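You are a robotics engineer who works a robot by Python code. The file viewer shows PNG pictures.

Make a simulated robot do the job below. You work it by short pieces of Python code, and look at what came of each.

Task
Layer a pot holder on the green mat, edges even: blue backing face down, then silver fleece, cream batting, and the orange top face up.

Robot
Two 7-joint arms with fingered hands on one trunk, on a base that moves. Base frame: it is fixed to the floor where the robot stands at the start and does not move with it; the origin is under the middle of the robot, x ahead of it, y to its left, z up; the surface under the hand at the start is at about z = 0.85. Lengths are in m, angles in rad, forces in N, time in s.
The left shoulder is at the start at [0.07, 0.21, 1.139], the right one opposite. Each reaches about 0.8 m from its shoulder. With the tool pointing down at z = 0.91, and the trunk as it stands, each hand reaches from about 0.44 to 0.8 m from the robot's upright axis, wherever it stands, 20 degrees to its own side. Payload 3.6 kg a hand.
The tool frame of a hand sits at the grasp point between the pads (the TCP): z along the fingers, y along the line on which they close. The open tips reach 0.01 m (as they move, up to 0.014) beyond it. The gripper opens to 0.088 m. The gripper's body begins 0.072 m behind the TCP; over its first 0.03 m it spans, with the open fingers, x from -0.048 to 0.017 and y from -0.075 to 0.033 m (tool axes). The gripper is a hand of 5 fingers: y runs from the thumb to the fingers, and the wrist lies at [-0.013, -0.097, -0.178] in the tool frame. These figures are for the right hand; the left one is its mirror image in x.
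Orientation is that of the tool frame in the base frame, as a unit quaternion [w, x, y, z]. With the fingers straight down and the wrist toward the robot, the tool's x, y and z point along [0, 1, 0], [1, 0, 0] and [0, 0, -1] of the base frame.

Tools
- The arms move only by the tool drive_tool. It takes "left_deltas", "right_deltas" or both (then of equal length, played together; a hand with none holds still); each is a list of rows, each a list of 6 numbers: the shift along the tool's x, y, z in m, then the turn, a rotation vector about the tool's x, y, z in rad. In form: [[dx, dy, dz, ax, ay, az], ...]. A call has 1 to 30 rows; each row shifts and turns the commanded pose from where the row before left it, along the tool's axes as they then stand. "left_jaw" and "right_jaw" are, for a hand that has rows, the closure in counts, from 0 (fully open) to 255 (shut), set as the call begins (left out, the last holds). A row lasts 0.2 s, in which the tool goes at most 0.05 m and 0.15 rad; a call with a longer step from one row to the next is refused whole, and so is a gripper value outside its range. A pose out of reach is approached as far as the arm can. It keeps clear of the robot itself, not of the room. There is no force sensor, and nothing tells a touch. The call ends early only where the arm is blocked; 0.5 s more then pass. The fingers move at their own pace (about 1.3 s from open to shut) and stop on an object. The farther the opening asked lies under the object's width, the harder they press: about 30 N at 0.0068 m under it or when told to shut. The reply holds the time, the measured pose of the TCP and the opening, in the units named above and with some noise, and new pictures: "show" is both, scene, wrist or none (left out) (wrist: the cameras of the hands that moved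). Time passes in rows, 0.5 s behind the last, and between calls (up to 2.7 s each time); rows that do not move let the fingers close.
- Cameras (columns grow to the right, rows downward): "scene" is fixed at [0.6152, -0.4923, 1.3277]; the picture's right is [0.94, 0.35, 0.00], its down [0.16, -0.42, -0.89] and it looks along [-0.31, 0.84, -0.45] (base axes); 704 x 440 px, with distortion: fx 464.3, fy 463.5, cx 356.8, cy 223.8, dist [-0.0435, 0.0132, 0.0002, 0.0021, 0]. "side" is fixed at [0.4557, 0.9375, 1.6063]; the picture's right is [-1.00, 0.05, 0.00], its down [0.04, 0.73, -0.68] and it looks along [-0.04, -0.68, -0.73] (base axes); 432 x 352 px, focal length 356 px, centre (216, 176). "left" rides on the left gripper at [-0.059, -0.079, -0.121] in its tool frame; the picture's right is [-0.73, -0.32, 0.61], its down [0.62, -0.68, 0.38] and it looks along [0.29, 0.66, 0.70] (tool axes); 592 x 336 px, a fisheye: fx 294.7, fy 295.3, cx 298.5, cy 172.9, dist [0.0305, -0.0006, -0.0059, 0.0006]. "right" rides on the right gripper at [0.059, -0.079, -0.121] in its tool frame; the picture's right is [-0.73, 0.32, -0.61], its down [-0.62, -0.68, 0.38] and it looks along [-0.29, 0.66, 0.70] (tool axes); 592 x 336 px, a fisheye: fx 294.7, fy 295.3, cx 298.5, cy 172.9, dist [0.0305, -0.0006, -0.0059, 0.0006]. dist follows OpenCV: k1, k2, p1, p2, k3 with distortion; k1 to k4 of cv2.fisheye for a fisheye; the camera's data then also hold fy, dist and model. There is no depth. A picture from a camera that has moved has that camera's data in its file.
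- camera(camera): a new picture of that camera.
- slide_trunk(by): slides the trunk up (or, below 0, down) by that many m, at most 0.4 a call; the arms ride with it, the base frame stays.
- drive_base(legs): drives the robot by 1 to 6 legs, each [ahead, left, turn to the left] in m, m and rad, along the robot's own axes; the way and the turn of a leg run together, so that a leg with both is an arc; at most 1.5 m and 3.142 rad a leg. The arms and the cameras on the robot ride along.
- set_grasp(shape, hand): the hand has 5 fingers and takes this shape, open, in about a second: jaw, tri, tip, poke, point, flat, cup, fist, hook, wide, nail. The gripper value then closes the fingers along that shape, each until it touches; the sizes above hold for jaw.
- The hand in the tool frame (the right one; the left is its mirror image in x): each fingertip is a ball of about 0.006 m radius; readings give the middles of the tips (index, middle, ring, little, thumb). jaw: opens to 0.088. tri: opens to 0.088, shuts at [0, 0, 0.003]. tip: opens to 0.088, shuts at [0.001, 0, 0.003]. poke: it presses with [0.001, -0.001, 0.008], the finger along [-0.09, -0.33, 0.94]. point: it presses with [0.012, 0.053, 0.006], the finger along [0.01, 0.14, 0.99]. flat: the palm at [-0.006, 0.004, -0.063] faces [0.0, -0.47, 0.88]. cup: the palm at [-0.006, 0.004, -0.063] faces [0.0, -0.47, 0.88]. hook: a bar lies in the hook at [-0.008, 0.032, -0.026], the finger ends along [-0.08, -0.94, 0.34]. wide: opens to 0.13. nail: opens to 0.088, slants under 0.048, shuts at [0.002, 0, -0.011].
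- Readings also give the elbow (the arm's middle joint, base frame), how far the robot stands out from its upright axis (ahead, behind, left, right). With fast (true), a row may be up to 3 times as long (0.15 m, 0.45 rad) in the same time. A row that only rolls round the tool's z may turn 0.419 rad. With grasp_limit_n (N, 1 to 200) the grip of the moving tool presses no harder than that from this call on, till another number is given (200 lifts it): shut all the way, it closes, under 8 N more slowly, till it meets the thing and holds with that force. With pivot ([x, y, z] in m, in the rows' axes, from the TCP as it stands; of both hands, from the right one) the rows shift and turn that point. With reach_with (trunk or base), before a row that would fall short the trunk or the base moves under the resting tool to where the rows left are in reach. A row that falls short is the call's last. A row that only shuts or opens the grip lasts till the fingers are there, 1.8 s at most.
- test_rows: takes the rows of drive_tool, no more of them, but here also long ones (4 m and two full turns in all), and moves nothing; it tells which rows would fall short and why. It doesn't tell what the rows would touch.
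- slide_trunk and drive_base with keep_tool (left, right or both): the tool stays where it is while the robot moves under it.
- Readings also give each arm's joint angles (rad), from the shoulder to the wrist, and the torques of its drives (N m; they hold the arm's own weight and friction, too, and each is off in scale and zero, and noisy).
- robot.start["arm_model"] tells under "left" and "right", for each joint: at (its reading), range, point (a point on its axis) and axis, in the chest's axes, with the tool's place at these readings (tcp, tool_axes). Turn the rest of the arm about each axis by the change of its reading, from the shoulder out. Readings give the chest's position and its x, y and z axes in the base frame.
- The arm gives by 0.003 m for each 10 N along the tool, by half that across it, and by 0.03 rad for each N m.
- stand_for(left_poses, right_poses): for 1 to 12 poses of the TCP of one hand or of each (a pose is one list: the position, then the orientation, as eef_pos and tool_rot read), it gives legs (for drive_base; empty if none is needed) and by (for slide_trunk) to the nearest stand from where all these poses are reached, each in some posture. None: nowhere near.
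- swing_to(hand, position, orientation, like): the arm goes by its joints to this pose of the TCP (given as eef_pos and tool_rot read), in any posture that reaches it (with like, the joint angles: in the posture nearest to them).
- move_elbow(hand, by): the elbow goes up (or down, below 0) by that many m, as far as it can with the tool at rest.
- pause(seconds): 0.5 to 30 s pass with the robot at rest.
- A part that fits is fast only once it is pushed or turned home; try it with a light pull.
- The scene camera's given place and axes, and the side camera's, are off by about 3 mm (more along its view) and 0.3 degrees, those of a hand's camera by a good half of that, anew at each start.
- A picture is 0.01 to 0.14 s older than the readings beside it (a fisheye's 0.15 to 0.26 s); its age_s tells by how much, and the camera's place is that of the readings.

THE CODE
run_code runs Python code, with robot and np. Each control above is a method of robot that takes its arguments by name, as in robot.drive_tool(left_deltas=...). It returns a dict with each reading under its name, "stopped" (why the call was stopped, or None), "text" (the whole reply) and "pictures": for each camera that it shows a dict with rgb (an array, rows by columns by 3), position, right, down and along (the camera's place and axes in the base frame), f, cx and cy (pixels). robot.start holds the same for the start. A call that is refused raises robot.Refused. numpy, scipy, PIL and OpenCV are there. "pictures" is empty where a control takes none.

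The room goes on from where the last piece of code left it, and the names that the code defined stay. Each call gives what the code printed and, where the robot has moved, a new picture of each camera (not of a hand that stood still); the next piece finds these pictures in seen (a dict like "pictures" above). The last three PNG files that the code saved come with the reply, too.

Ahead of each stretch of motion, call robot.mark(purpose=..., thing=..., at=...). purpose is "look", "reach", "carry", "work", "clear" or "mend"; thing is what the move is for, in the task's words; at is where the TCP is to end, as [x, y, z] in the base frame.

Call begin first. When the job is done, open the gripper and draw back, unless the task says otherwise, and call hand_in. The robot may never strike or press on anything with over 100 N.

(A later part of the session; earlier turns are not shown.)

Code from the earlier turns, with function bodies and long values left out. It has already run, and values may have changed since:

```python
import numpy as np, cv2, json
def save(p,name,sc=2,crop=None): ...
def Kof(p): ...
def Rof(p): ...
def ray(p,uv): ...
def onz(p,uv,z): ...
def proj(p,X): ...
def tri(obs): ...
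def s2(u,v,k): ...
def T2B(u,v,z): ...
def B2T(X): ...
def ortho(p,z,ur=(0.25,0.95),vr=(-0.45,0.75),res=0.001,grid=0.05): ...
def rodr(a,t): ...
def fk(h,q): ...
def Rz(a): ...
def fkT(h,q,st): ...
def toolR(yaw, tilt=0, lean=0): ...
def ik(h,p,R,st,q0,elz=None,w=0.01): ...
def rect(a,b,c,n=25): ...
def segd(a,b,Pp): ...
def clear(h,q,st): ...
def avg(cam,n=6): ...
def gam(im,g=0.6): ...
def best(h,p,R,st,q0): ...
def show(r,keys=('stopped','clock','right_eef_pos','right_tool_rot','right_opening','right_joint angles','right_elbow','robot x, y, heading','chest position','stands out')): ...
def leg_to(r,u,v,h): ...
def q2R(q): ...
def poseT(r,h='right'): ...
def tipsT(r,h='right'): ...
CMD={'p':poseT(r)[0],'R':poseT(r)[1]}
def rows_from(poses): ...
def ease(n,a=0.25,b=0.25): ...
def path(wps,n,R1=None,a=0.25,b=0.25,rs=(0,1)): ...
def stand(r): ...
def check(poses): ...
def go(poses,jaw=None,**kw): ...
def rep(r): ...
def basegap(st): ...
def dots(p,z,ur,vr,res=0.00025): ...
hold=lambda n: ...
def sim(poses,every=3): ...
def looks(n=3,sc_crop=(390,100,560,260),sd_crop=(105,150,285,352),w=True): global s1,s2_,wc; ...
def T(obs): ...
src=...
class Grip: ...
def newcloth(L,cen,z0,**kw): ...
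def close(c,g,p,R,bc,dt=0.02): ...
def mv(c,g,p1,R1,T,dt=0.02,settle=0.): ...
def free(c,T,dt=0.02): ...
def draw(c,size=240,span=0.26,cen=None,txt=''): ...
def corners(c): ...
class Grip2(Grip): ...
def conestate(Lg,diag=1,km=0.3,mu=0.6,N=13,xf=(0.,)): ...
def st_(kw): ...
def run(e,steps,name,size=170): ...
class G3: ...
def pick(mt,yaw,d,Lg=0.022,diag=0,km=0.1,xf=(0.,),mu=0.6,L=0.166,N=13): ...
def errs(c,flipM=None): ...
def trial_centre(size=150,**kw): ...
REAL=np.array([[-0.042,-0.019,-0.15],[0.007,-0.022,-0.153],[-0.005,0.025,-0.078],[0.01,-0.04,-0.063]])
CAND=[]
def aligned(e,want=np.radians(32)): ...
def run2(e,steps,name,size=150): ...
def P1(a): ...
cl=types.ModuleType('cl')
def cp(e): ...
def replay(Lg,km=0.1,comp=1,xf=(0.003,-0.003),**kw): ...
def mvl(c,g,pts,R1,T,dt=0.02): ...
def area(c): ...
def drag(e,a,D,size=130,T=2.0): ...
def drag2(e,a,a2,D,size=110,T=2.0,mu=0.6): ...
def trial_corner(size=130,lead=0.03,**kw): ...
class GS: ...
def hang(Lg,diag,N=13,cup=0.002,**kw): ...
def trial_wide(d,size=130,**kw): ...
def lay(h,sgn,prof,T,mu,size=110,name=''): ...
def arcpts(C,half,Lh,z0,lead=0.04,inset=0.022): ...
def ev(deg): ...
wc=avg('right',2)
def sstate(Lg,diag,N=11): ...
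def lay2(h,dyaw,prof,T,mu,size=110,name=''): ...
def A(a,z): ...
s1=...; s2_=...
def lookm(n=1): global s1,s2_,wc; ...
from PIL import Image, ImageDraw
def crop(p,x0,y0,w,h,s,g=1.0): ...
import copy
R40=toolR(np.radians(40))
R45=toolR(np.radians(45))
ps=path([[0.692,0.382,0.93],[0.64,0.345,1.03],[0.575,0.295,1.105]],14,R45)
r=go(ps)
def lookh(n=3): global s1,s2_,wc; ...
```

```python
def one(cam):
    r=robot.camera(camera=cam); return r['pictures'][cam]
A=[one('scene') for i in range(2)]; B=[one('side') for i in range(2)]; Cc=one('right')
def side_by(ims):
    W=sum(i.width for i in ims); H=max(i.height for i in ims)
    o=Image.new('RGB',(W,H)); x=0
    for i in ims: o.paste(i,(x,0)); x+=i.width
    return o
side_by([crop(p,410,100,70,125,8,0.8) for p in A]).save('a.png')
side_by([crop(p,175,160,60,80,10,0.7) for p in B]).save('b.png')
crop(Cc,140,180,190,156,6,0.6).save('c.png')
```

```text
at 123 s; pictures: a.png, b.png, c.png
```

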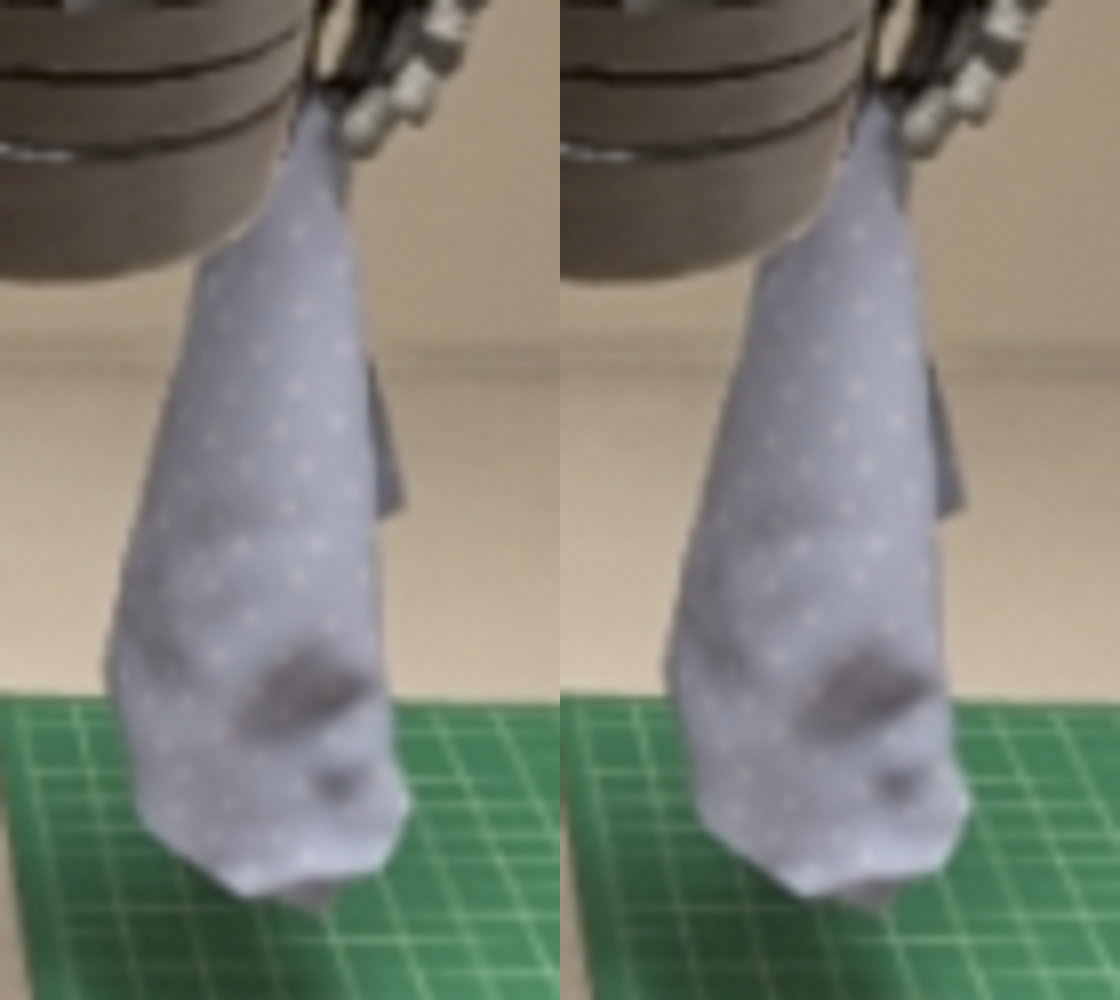

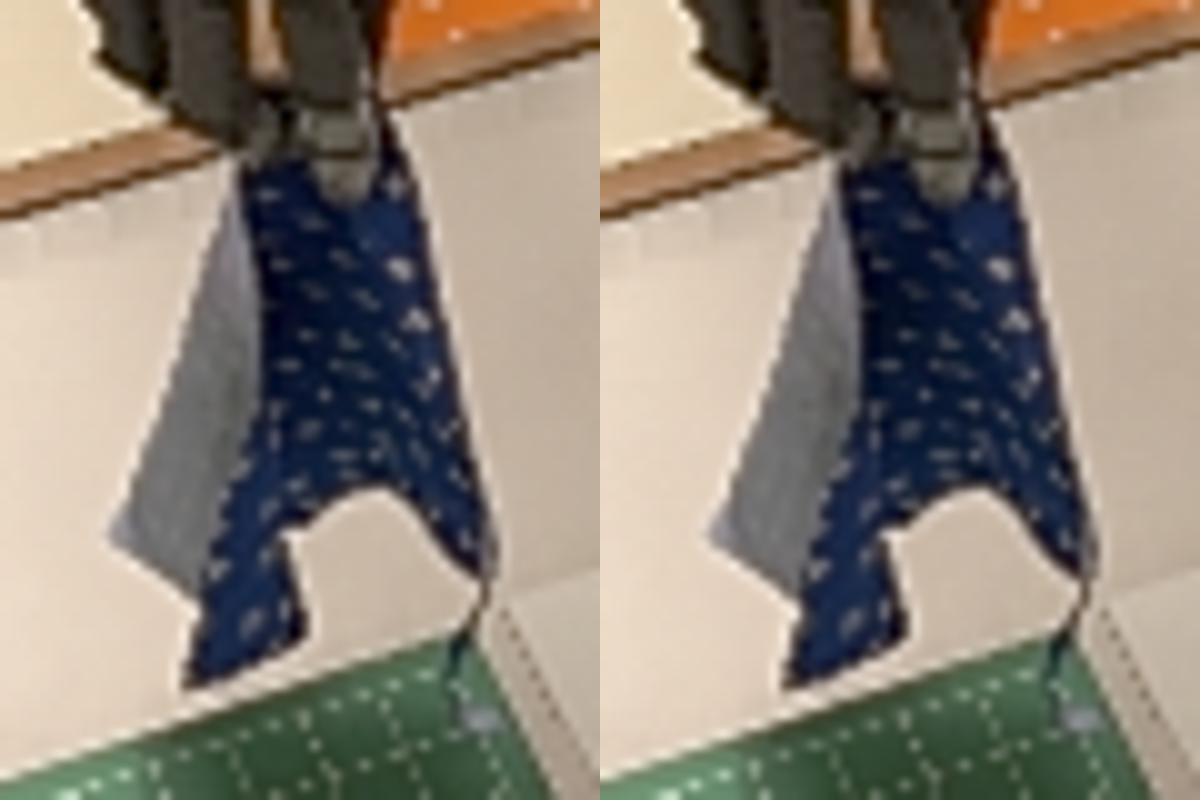

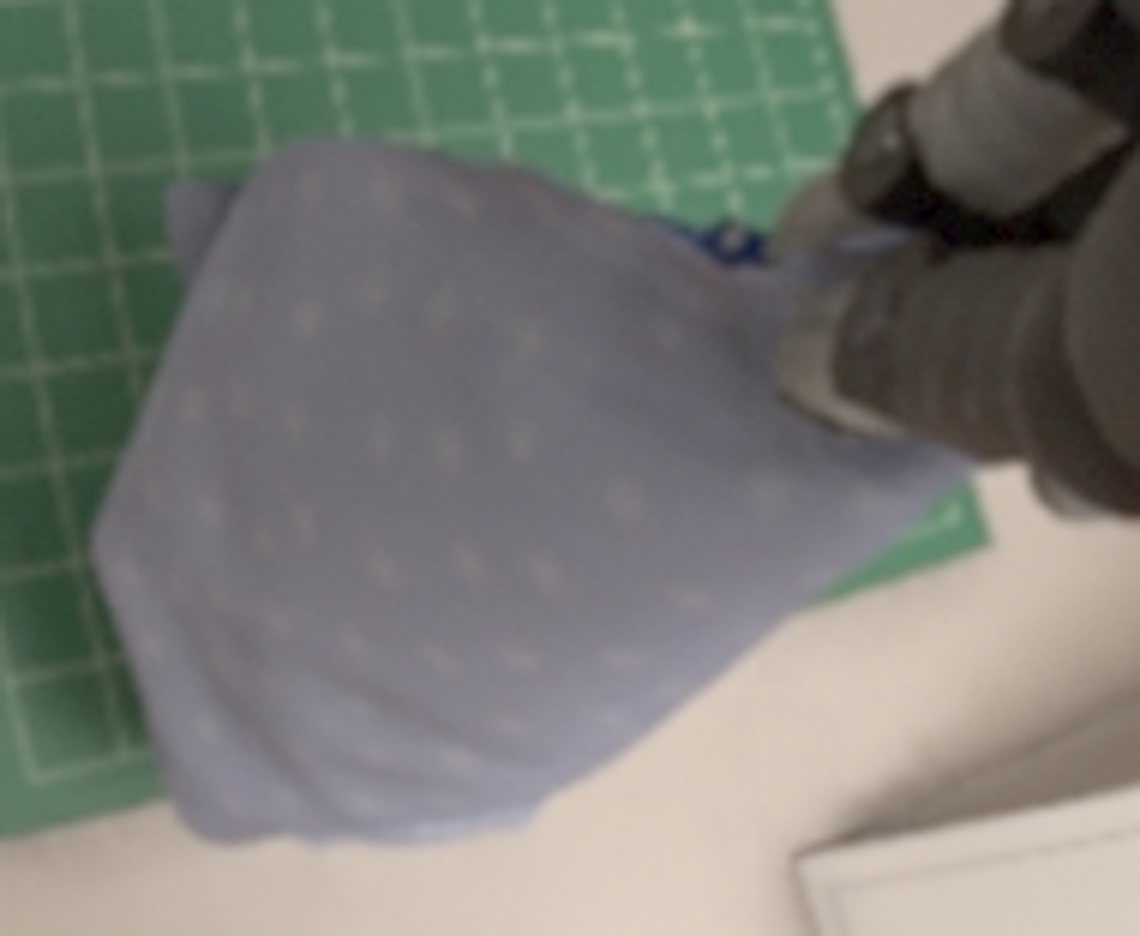

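```python
sA=avg('scene',4); sB=avg('side',4); sC=avg('right',4)
pin=np.array([0.5732,0.2971,1.101])
def TT(obs):
    X,res=T(obs); print(X,res,'d from pinch %.3f'%np.linalg.norm(X-pin)); return X
TT([(sA,(460.5,163.5)),(sB,(186,213.8))])
for a_ in [(449.7,214),(461,200),(440.5,211.7),(427.3,202),(423,183.5),(457.5,208.5)]:
    print('scene',a_)
    for b_ in [(193.7,228.7),(205.5,223.5),(203.7,213.3),(213,209),(224.7,232.5),(224.5,217),(220.5,227.5)]:
        X,res=T([(sA,a_),(sB,b_)])
        if res[0]<0.004: print('   ',b_,X,res,'%.3f'%np.linalg.norm(X-pin))
print('wrist')
for a_ in [(168,211),(155.3,271),(174,319.5),(190,204),(228,208),(228,317)]:
    print('w',a_)
    for b_ in [(193.7,228.7),(205.5,223.5),(203.7,213.3),(213,209),(224.7,232.5),(224.5,217),(220.5,227.5)]:
        X,res=T([(sC,a_),(sB,b_)])
        if res[0]<0.004: print('   ',b_,X,res,'%.3f'%np.linalg.norm(X-pin))
```

```text
[0.62  0.297 0.996] [0.0023, 0.0023] d from pinch 0.115
scene (449.7, 214)
    (193.7, 228.7) [0.6   0.267 0.889] [0.0002, 0.0002] 0.216
scene (461, 200)
scene (440.5, 211.7)
scene (427.3, 202)
    (213, 209) [0.546 0.254 0.924] [0.0011, 0.0011] 0.184
scene (423, 183.5)
    (224.7, 232.5) [0.546 0.333 0.934] [0.0015, 0.0015] 0.173
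    (224.5, 217) [0.538 0.302 0.948] [0.0027, 0.0027] 0.157
scene (457.5, 208.5)
wrist
w (168, 211)
    (224.7, 232.5) [0.555 0.349 0.961] [0.0009, 0.0009] 0.150
    (224.5, 217) [0.548 0.337 0.998] [0.0029, 0.0029] 0.113
w (155.3, 271)
    (224.5, 217) [0.536 0.299 0.944] [0.0018, 0.0018] 0.161
    (220.5, 227.5) [0.544 0.3   0.909] [0.0005, 0.0005] 0.194
w (174, 319.5)
    (205.5, 223.5) [0.562 0.242 0.859] [0.0011, 0.0011] 0.248
    (213, 209) [0.546 0.25  0.922] [0.0028, 0.0028] 0.187
w (190, 204)
    (224.5, 217) [0.557 0.341 1.011] [0.0039, 0.0039] 0.101
    (220.5, 227.5) [0.567 0.347 0.986] [0.003, 0.003] 0.126
w (228, 208)
    (205.5, 223.5) [0.596 0.336 1.001] [0.0026, 0.0026] 0.110
    (203.7, 213.3) [0.59  0.328 1.02 ] [0.0032, 0.0032] 0.088
    (213, 209) [0.577 0.329 1.033] [0.0038, 0.0038] 0.075
w (228, 317)
at 123 s; pictures: none, as the robot has not moved
```

```python
print(cl.__file__ if hasattr(cl,'__file__') else cl)
print(src[:6000])
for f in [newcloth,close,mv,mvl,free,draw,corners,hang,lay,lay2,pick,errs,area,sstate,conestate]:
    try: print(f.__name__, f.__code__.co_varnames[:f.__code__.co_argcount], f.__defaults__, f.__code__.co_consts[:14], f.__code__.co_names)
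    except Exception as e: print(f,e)
print(REAL if not hasattr(REAL,'shape') else REAL.shape, CAND)
import os, shutil; print(os.cpu_count(), shutil.which('gcc'), shutil.which('cc'))
try:
    import numba; print('numba')
except Exception as e: print(e)
```

```text
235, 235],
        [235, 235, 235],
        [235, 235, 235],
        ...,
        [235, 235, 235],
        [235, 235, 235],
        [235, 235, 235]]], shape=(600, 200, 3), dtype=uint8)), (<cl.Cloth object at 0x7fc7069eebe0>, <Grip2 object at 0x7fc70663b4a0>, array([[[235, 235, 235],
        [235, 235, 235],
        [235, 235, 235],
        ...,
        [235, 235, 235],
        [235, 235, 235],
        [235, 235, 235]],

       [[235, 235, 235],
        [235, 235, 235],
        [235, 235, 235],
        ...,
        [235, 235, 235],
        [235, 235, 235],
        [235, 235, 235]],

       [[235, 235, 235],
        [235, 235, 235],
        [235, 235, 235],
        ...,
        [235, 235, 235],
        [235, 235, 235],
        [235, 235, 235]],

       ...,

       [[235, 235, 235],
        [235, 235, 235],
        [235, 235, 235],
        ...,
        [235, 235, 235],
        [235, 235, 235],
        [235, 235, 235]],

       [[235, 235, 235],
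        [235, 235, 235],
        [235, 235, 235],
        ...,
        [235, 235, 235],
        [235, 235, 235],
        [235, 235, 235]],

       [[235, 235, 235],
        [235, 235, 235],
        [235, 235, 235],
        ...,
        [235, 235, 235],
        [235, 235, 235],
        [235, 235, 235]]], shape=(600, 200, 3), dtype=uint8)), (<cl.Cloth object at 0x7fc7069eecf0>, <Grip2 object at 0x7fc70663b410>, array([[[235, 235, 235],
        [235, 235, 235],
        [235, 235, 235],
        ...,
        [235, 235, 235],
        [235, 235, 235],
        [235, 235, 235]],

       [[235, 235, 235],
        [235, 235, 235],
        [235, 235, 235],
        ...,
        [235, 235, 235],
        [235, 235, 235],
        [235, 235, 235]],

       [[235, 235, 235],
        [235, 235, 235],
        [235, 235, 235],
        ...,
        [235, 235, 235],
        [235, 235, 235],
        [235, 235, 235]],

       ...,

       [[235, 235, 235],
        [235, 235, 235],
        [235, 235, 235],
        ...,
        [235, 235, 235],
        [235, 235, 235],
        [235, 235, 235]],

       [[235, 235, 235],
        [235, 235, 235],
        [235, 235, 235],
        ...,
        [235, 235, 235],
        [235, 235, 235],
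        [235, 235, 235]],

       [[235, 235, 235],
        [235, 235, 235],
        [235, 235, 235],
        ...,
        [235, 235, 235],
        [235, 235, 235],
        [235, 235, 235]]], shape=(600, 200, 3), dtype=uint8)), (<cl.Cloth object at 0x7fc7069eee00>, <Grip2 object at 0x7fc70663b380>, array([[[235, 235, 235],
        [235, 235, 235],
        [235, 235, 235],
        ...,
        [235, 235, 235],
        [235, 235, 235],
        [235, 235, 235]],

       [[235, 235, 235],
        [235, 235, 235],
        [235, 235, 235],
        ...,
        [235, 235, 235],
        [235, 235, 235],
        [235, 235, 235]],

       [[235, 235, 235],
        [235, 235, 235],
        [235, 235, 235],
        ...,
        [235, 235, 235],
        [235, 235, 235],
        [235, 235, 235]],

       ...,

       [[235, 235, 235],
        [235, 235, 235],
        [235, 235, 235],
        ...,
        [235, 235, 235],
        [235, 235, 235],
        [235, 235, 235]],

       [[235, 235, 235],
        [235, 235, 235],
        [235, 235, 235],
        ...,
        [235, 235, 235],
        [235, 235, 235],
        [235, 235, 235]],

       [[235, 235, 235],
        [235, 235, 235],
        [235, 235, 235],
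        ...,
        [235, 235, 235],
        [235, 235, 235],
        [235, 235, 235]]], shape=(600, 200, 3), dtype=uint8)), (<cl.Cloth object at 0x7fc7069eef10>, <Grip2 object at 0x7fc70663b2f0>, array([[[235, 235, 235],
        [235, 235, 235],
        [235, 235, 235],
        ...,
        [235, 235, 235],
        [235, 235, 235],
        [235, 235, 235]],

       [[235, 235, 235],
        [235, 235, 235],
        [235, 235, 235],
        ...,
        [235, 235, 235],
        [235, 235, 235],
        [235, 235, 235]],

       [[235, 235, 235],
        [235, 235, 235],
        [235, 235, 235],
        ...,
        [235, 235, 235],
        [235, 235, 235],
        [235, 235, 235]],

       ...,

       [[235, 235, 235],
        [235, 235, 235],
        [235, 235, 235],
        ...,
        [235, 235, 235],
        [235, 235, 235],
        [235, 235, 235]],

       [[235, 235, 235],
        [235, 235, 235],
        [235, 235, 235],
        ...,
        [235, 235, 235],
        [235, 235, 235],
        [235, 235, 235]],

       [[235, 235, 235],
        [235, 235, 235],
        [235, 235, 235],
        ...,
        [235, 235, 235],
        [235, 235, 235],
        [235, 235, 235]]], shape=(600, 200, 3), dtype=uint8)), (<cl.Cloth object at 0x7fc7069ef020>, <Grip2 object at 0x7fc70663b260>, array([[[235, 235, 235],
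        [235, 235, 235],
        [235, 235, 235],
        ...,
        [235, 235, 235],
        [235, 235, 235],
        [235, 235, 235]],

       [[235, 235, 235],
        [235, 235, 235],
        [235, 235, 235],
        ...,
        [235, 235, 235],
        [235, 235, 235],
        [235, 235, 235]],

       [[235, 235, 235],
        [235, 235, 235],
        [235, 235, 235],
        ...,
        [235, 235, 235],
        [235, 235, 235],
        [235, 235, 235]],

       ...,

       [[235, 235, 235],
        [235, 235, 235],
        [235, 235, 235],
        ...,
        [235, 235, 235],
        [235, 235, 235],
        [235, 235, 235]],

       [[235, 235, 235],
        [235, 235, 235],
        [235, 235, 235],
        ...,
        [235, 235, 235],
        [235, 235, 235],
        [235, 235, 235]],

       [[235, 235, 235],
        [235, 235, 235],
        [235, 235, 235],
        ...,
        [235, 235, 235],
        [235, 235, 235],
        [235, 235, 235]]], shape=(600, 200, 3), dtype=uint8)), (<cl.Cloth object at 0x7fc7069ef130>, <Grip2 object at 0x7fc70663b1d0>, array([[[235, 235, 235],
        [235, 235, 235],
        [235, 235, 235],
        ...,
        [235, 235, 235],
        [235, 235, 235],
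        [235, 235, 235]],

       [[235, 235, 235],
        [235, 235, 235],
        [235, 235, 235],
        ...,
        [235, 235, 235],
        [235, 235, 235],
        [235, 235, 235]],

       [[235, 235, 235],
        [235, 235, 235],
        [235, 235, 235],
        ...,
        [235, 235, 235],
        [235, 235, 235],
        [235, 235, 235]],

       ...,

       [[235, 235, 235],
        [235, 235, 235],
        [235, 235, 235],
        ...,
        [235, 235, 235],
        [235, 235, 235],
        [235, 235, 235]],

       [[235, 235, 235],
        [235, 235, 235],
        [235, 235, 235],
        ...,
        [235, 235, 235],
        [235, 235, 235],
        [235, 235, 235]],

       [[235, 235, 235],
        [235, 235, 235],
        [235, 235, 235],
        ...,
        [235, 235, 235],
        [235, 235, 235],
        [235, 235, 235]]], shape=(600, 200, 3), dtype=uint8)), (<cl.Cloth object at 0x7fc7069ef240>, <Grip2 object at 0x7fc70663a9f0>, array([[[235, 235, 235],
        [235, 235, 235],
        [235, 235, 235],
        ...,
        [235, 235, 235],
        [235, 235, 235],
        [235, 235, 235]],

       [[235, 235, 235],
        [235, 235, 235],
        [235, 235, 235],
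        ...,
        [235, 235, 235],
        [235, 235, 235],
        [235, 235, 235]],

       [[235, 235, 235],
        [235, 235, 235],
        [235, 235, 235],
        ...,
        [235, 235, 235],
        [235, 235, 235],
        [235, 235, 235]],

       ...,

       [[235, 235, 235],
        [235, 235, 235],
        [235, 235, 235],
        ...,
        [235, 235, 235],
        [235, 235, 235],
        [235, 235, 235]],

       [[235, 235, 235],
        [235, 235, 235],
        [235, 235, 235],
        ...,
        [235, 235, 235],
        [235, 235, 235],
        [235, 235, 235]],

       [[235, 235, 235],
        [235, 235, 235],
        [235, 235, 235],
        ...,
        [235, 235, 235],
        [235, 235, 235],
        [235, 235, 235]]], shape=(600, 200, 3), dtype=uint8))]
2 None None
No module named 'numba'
at 123 s; pictures: none, as the robot has not moved
```

```python
print(src[:7000])
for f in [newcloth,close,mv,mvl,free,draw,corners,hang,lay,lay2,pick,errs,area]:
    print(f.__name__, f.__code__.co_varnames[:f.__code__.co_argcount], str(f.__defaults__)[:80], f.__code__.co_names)
print([d if not hasattr(d,'shape') else 0 for d in (REAL if isinstance(REAL,(list,tuple)) else [REAL])][:3].__repr__()[:400])
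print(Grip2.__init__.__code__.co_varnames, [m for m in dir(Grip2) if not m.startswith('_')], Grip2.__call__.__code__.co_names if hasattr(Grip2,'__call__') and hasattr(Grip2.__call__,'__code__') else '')
```

```text
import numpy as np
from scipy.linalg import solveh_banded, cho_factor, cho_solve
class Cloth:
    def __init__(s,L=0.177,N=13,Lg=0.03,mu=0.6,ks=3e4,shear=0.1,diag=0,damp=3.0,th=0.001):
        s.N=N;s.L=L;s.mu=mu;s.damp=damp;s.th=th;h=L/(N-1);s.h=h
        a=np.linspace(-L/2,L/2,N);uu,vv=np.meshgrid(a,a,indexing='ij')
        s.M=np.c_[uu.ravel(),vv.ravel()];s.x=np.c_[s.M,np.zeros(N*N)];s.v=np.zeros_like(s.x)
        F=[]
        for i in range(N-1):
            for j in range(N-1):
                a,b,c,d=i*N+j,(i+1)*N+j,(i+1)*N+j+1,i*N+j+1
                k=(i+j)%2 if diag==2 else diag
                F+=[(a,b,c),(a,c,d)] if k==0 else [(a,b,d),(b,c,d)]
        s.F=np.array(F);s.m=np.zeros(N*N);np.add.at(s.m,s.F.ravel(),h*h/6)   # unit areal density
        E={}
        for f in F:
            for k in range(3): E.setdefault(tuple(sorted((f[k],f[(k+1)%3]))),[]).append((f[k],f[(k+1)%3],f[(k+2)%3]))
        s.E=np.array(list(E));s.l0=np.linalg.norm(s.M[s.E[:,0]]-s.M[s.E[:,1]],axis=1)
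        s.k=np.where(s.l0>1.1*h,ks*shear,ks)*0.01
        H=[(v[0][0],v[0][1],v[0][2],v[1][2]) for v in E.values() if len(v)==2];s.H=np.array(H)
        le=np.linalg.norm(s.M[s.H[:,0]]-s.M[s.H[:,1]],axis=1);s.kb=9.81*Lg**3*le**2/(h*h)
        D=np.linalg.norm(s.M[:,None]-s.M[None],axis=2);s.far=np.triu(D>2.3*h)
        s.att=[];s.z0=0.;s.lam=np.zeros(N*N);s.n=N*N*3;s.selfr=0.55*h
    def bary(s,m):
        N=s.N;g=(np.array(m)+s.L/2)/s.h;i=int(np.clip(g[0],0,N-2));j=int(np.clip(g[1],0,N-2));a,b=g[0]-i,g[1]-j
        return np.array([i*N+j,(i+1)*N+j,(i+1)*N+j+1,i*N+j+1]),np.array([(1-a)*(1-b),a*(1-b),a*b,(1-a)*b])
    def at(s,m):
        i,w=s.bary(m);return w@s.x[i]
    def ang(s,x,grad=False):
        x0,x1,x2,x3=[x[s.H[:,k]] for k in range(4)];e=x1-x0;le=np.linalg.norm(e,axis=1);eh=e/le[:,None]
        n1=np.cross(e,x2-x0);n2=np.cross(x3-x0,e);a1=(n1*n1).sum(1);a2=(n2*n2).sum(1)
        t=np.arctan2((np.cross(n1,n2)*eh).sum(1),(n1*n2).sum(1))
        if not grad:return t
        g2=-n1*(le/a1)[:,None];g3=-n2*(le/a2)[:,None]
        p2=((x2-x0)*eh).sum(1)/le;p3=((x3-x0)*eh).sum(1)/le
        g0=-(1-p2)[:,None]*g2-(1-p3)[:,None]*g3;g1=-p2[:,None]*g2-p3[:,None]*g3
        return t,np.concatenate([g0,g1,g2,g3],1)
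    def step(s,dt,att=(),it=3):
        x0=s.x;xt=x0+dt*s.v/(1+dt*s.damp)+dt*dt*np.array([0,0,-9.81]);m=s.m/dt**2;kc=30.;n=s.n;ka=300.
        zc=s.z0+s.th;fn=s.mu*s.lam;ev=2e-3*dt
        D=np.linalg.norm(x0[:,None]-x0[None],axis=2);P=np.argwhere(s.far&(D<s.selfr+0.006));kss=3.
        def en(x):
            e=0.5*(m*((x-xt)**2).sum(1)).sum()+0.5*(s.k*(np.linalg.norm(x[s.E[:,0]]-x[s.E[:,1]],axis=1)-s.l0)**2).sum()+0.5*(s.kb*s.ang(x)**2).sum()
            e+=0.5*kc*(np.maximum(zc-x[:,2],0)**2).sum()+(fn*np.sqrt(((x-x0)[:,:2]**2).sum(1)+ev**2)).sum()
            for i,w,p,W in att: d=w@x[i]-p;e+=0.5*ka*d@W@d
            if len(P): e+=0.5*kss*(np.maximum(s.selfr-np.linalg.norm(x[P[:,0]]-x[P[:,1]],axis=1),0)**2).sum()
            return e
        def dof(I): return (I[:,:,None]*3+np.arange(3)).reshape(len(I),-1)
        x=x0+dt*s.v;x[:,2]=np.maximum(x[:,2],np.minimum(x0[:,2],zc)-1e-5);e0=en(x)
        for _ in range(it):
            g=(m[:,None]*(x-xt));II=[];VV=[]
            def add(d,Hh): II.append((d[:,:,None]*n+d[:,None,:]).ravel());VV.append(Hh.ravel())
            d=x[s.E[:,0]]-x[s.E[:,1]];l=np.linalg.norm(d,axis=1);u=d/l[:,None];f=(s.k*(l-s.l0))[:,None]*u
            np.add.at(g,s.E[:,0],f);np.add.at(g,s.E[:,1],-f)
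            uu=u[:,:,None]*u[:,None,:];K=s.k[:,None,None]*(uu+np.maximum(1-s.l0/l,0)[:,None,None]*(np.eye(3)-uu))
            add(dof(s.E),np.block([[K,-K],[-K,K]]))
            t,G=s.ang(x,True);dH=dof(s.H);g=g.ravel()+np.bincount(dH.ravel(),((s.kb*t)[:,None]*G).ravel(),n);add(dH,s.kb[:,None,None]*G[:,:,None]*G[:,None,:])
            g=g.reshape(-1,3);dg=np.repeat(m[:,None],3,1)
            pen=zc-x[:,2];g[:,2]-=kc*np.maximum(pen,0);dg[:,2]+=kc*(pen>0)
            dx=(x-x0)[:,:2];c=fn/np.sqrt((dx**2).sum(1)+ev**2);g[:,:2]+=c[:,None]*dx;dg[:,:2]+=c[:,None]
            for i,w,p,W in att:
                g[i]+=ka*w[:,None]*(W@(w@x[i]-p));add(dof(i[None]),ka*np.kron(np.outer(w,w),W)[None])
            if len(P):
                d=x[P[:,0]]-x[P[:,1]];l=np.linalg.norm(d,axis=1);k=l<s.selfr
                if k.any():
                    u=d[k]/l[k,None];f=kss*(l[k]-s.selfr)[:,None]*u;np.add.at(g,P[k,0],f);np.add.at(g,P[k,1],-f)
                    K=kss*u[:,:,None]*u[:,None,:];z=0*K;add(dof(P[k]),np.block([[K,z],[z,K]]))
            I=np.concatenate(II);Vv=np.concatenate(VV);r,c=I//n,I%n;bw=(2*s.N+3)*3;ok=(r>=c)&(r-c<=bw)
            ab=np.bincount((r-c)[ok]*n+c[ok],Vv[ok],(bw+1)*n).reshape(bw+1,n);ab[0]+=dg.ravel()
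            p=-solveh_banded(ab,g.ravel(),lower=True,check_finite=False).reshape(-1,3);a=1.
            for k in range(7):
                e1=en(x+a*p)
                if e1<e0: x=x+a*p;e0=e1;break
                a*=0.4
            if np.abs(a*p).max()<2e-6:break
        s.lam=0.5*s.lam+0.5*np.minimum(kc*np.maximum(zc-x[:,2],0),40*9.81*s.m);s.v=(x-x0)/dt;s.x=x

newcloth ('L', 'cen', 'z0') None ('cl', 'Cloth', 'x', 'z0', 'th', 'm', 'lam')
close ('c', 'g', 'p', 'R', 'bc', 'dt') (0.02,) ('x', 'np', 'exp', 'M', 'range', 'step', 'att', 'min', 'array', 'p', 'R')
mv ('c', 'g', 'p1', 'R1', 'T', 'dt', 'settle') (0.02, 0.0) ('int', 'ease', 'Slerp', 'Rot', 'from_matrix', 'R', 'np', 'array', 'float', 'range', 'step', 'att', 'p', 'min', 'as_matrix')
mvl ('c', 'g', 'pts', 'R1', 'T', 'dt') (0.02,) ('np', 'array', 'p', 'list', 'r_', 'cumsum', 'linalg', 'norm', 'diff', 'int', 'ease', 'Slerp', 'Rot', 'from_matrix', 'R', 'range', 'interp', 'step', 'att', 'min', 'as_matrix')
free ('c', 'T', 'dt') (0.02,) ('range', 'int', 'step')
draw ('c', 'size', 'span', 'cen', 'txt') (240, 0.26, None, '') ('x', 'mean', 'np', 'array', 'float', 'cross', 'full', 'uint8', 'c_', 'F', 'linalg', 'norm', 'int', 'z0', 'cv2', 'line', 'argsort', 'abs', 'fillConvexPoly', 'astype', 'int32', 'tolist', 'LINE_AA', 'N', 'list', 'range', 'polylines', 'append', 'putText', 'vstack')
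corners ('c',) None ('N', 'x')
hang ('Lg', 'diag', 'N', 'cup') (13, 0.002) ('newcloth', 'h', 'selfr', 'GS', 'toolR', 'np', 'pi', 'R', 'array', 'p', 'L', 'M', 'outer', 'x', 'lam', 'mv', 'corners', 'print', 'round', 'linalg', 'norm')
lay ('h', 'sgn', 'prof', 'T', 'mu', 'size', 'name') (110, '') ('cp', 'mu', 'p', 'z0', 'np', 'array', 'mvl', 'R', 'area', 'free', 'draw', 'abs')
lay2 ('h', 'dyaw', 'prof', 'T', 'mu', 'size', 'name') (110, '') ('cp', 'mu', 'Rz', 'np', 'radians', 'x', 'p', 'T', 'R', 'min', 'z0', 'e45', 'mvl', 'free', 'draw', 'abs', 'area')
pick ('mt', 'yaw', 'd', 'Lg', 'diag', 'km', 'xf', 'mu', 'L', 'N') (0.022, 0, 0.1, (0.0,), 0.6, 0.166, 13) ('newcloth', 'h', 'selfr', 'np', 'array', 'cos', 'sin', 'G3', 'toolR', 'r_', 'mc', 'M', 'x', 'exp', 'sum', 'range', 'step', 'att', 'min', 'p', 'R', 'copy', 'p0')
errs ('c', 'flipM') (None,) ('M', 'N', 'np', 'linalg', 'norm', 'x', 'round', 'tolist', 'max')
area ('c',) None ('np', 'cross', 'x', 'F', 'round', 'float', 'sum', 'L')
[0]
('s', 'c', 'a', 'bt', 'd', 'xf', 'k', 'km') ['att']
at 123 s; pictures: none, as the robot has not moved
```

```python
R55=toolR(np.radians(55)); R62=toolR(np.radians(62))
S0=np.array([0.675,0.425,1.085]); dr=-ev(62)
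def arcw(S0,dr,pts,z0=0.855): return [np.r_[S0[:2]+dr[:2]*h,z0+z] for h,z in pts]
psA=path([[0.63,0.365,1.10],S0],7,R55)
sim(psA,3)
sv=copy.deepcopy(CMD); CMD['p'],CMD['R']=psA[-1][0].copy(),psA[-1][1].copy()
psB=path(arcw(S0,dr,[(0.02,0.205),(0.08,0.175),(0.15,0.125),(0.20,0.065),(0.225,0.02)]),14,R62)
CMD.update(sv)
sim(psA+psB,3); check(psA+psB)
```

```text
[0.62 0.35 1.1 ] e0.000 m0.35 g0.21 s0.09
[0.67 0.42 1.09] e0.000 m0.44 g0.22 s0.11
[0.68 0.42 1.08] e0.000 m0.45 g0.22 s0.11
[0.62 0.35 1.1 ] e0.000 m0.35 g0.21 s0.09
[0.67 0.42 1.09] e0.000 m0.44 g0.22 s0.11
[0.67 0.42 1.07] e0.000 m0.48 g0.21 s0.10
[0.64 0.36 1.03] e0.000 m0.57 g0.17 s0.05
[0.6  0.29 0.98] e0.000 m0.63 g0.14 s0.01
[0.58 0.24 0.91] e0.000 m0.60 g0.10 s0.04
[0.57 0.23 0.87] e0.000 m0.64 g0.09 s0.06
max step 0.0316 0.033
every row is in reach
right fingertips at the last pose, as now bent (base frame): [[0.46, 0.402, 0.87], [0.475, 0.394, 0.871], [0.489, 0.392, 0.874], [0.502, 0.391, 0.884], [0.465, 0.393, 0.871]]
at 123 s; pictures: scene, side
```

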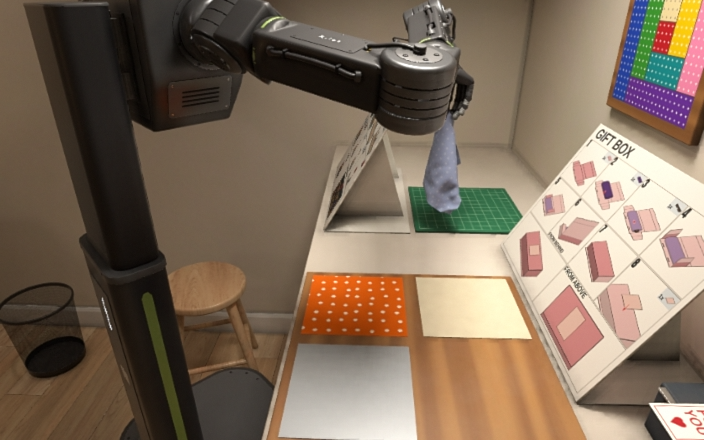

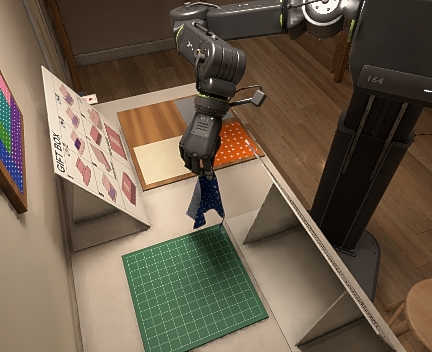

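```python
R56=toolR(np.radians(56))
S0=np.array([0.70,0.435,1.08]); dr=-ev(68)
psA=path([[0.64,0.37,1.10],S0],9,R56)
sv=copy.deepcopy(CMD); CMD['p'],CMD['R']=psA[-1][0].copy(),psA[-1][1].copy()
psB=path(arcw(S0,dr,[(0.015,0.205),(0.07,0.18),(0.15,0.125)]),11,R56)
CMD.update(sv)
sim(psA+psB,3); check(psA+psB)
robot.mark(purpose="mend",thing="blue backing",at=T2B(*psB[-1][0]).round(3).tolist())
r=go(psA+psB)
def lookq(n=2):
    global s1,s2_,wc
    s1=avg('scene',n); s2_=avg('side',n); wc=avg('right',n)
    crop(s1,400,110,140,130,7,0.85).save('a.png')
    crop(s2_,115,190,160,160,6,0.8).save('b.png')
    crop(wc,60,0,400,336,3,0.65).save('c.png')
robot.pause(seconds=0.5); lookq()
```

```text
[0.61 0.34 1.1 ] e0.000 m0.34 g0.21 s0.08
[0.67 0.4  1.09] e0.000 m0.43 g0.21 s0.11
[0.7  0.44 1.08] e0.000 m0.48 g0.21 s0.12
[0.69 0.41 1.05] e0.000 m0.53 g0.19 s0.11
[0.67 0.36 1.03] e0.000 m0.60 g0.16 s0.08
[0.65 0.31 0.99] e0.000 m0.71 g0.12 s0.05
[0.64 0.3  0.98] e0.000 m0.74 g0.11 s0.05
max step 0.0282 0.028
every row is in reach
right fingertips at the last pose, as now bent (base frame): [[0.509, 0.492, 0.975], [0.523, 0.483, 0.976], [0.536, 0.48, 0.979], [0.549, 0.477, 0.989], [0.512, 0.483, 0.976]]
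t 127.8 stopped None pT [0.6433 0.2956 0.9804] err [-0.0005 -0.0003  0.0004] rot err [-0.002 -0.002 -0.   ] open 0.0
   q [ 0.721  1.239 -0.913  1.756  1.098 -0.836  0.328] tq [10.49, 7.44, 7.29, 0.84, -0.01, 0.35, 0.08] elbow [ 0.473 -0.056  1.201] chest z 1.278 {'gift': 0.113, 'st2': 0.044}
    ["right joints allow a turn about the tool's z of: [0.873, -1.222]"]
at 129 s; pictures: scene, right, side, a.png, b.png, c.png
```

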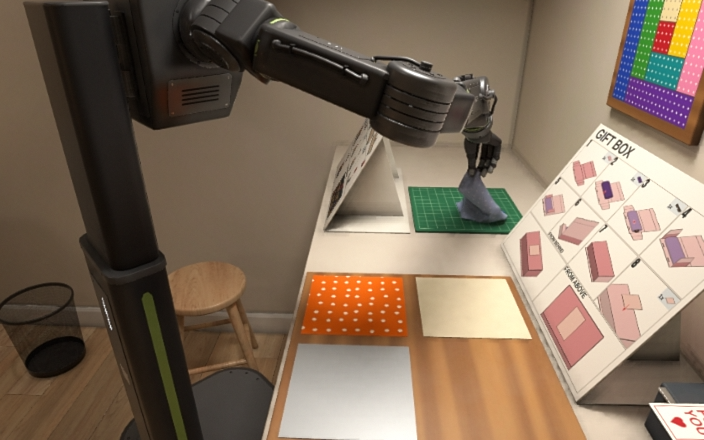

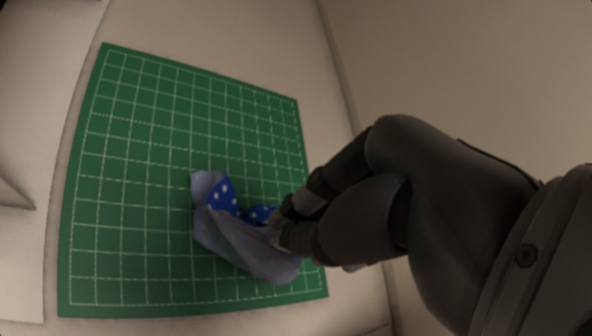

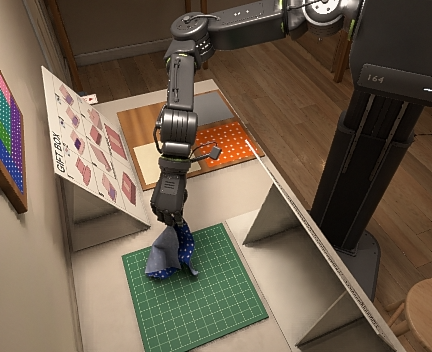

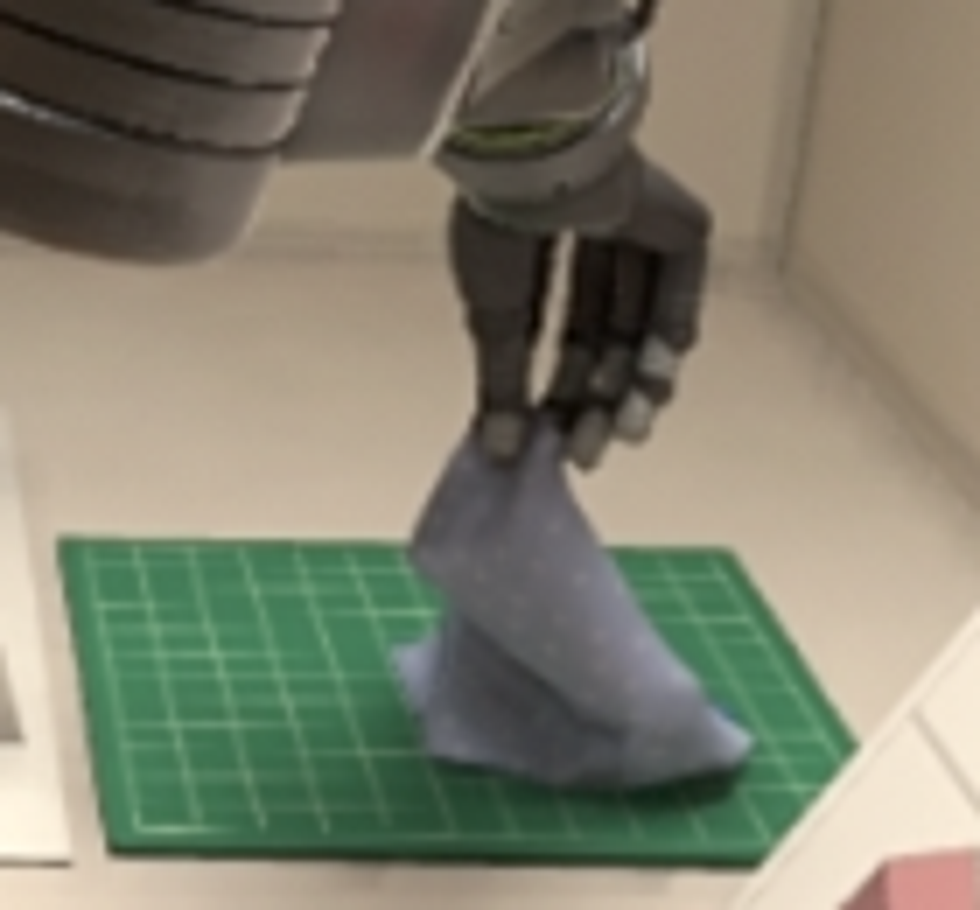

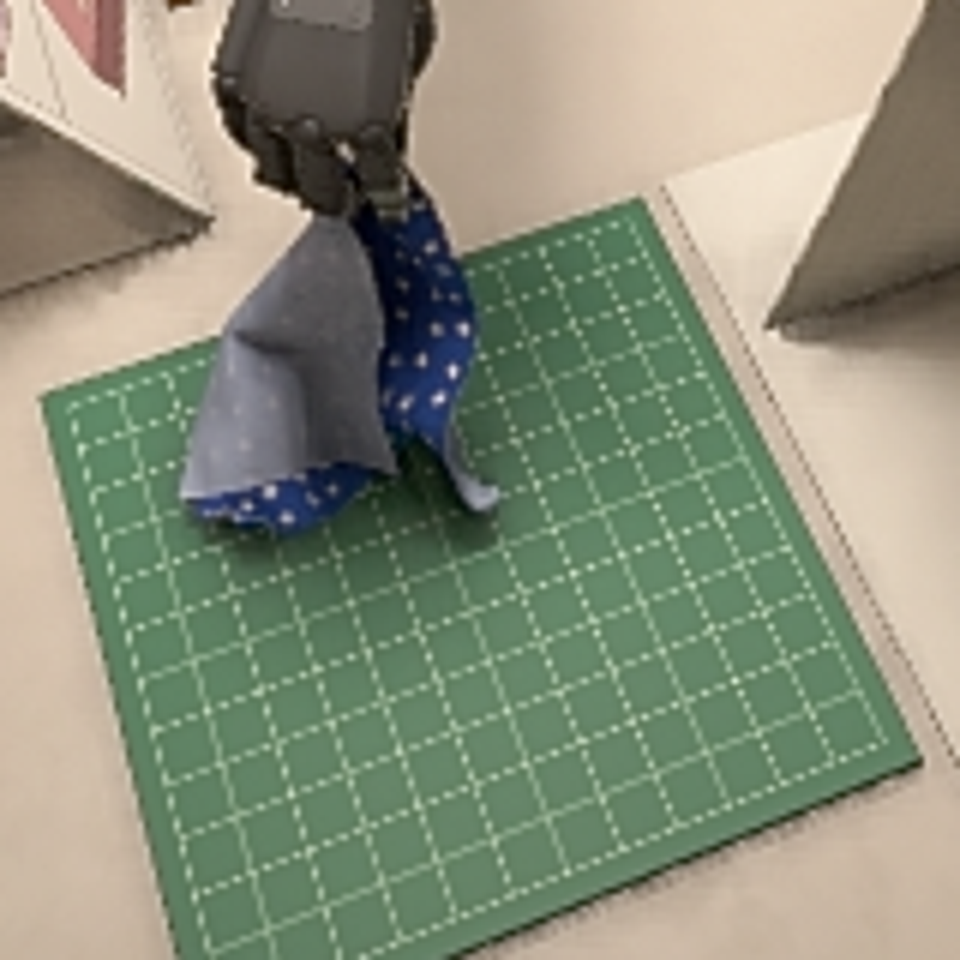

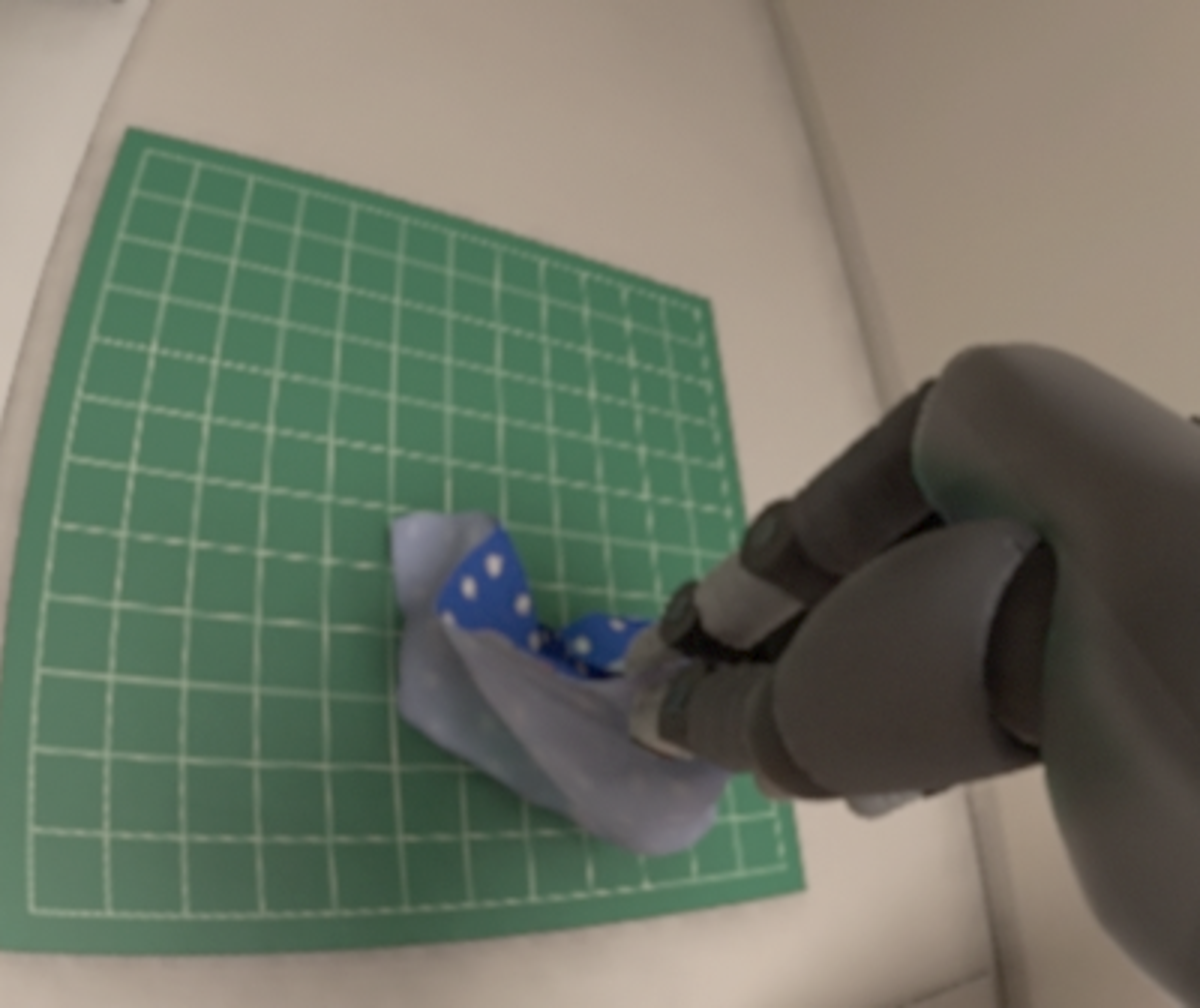

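```python
R60=toolR(np.radians(60))
ps=path([[0.612,0.255,0.935],[0.58,0.21,0.888],[0.565,0.19,0.868]],9,R60)
sim(ps,2); check(ps)
robot.mark(purpose="mend",thing="blue backing",at=T2B(*ps[-1][0]).round(3).tolist())
r=go(ps)
def lookq(n=2,sc=(390,130),sd=(115,175)):
    global s1,s2_,wc
    s1=avg('scene',n); s2_=avg('side',n); wc=avg('right',n)
    crop(s1,sc[0],sc[1],140,130,7,0.85).save('a.png')
    crop(s2_,sd[0],sd[1],160,160,6,0.8).save('b.png')
    crop(wc,60,0,400,336,3,0.65).save('c.png')
lookq(3)
```

```text
[0.63 0.28 0.96] e0.000 m0.64 g0.10 s0.04
[0.61 0.25 0.93] e0.000 m0.68 g0.09 s0.05
[0.59 0.22 0.9 ] e0.000 m0.64 g0.09 s0.07
[0.57 0.19 0.87] e0.000 m0.63 g0.09 s0.09
[0.56 0.19 0.87] e0.000 m0.63 g0.09 s0.09
max step 0.0257 0.01
every row is in reach
right fingertips at the last pose, as now bent (base frame): [[0.468, 0.366, 0.863], [0.482, 0.358, 0.864], [0.496, 0.355, 0.867], [0.509, 0.354, 0.877], [0.472, 0.357, 0.864]]
t 130.9 stopped None pT [0.5648 0.1895 0.8664] err [-0.0002 -0.0005 -0.0016] rot err [ 0.004 -0.     0.005] open 0.0
   q [ 0.286  1.47  -1.025  1.902  0.682 -0.337  0.681] tq [6.04, 10.17, 5.93, 0.84, -0.13, 0.21, 0.13] elbow [ 0.44  -0.114  1.229] chest z 1.278 {'gift': 0.096, 'st2': 0.087}
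    ["right joints allow a turn about the tool's z of: [1.222, 0.0]"]
at 131 s; pictures: scene, right, side, a.png, b.png, c.png
```

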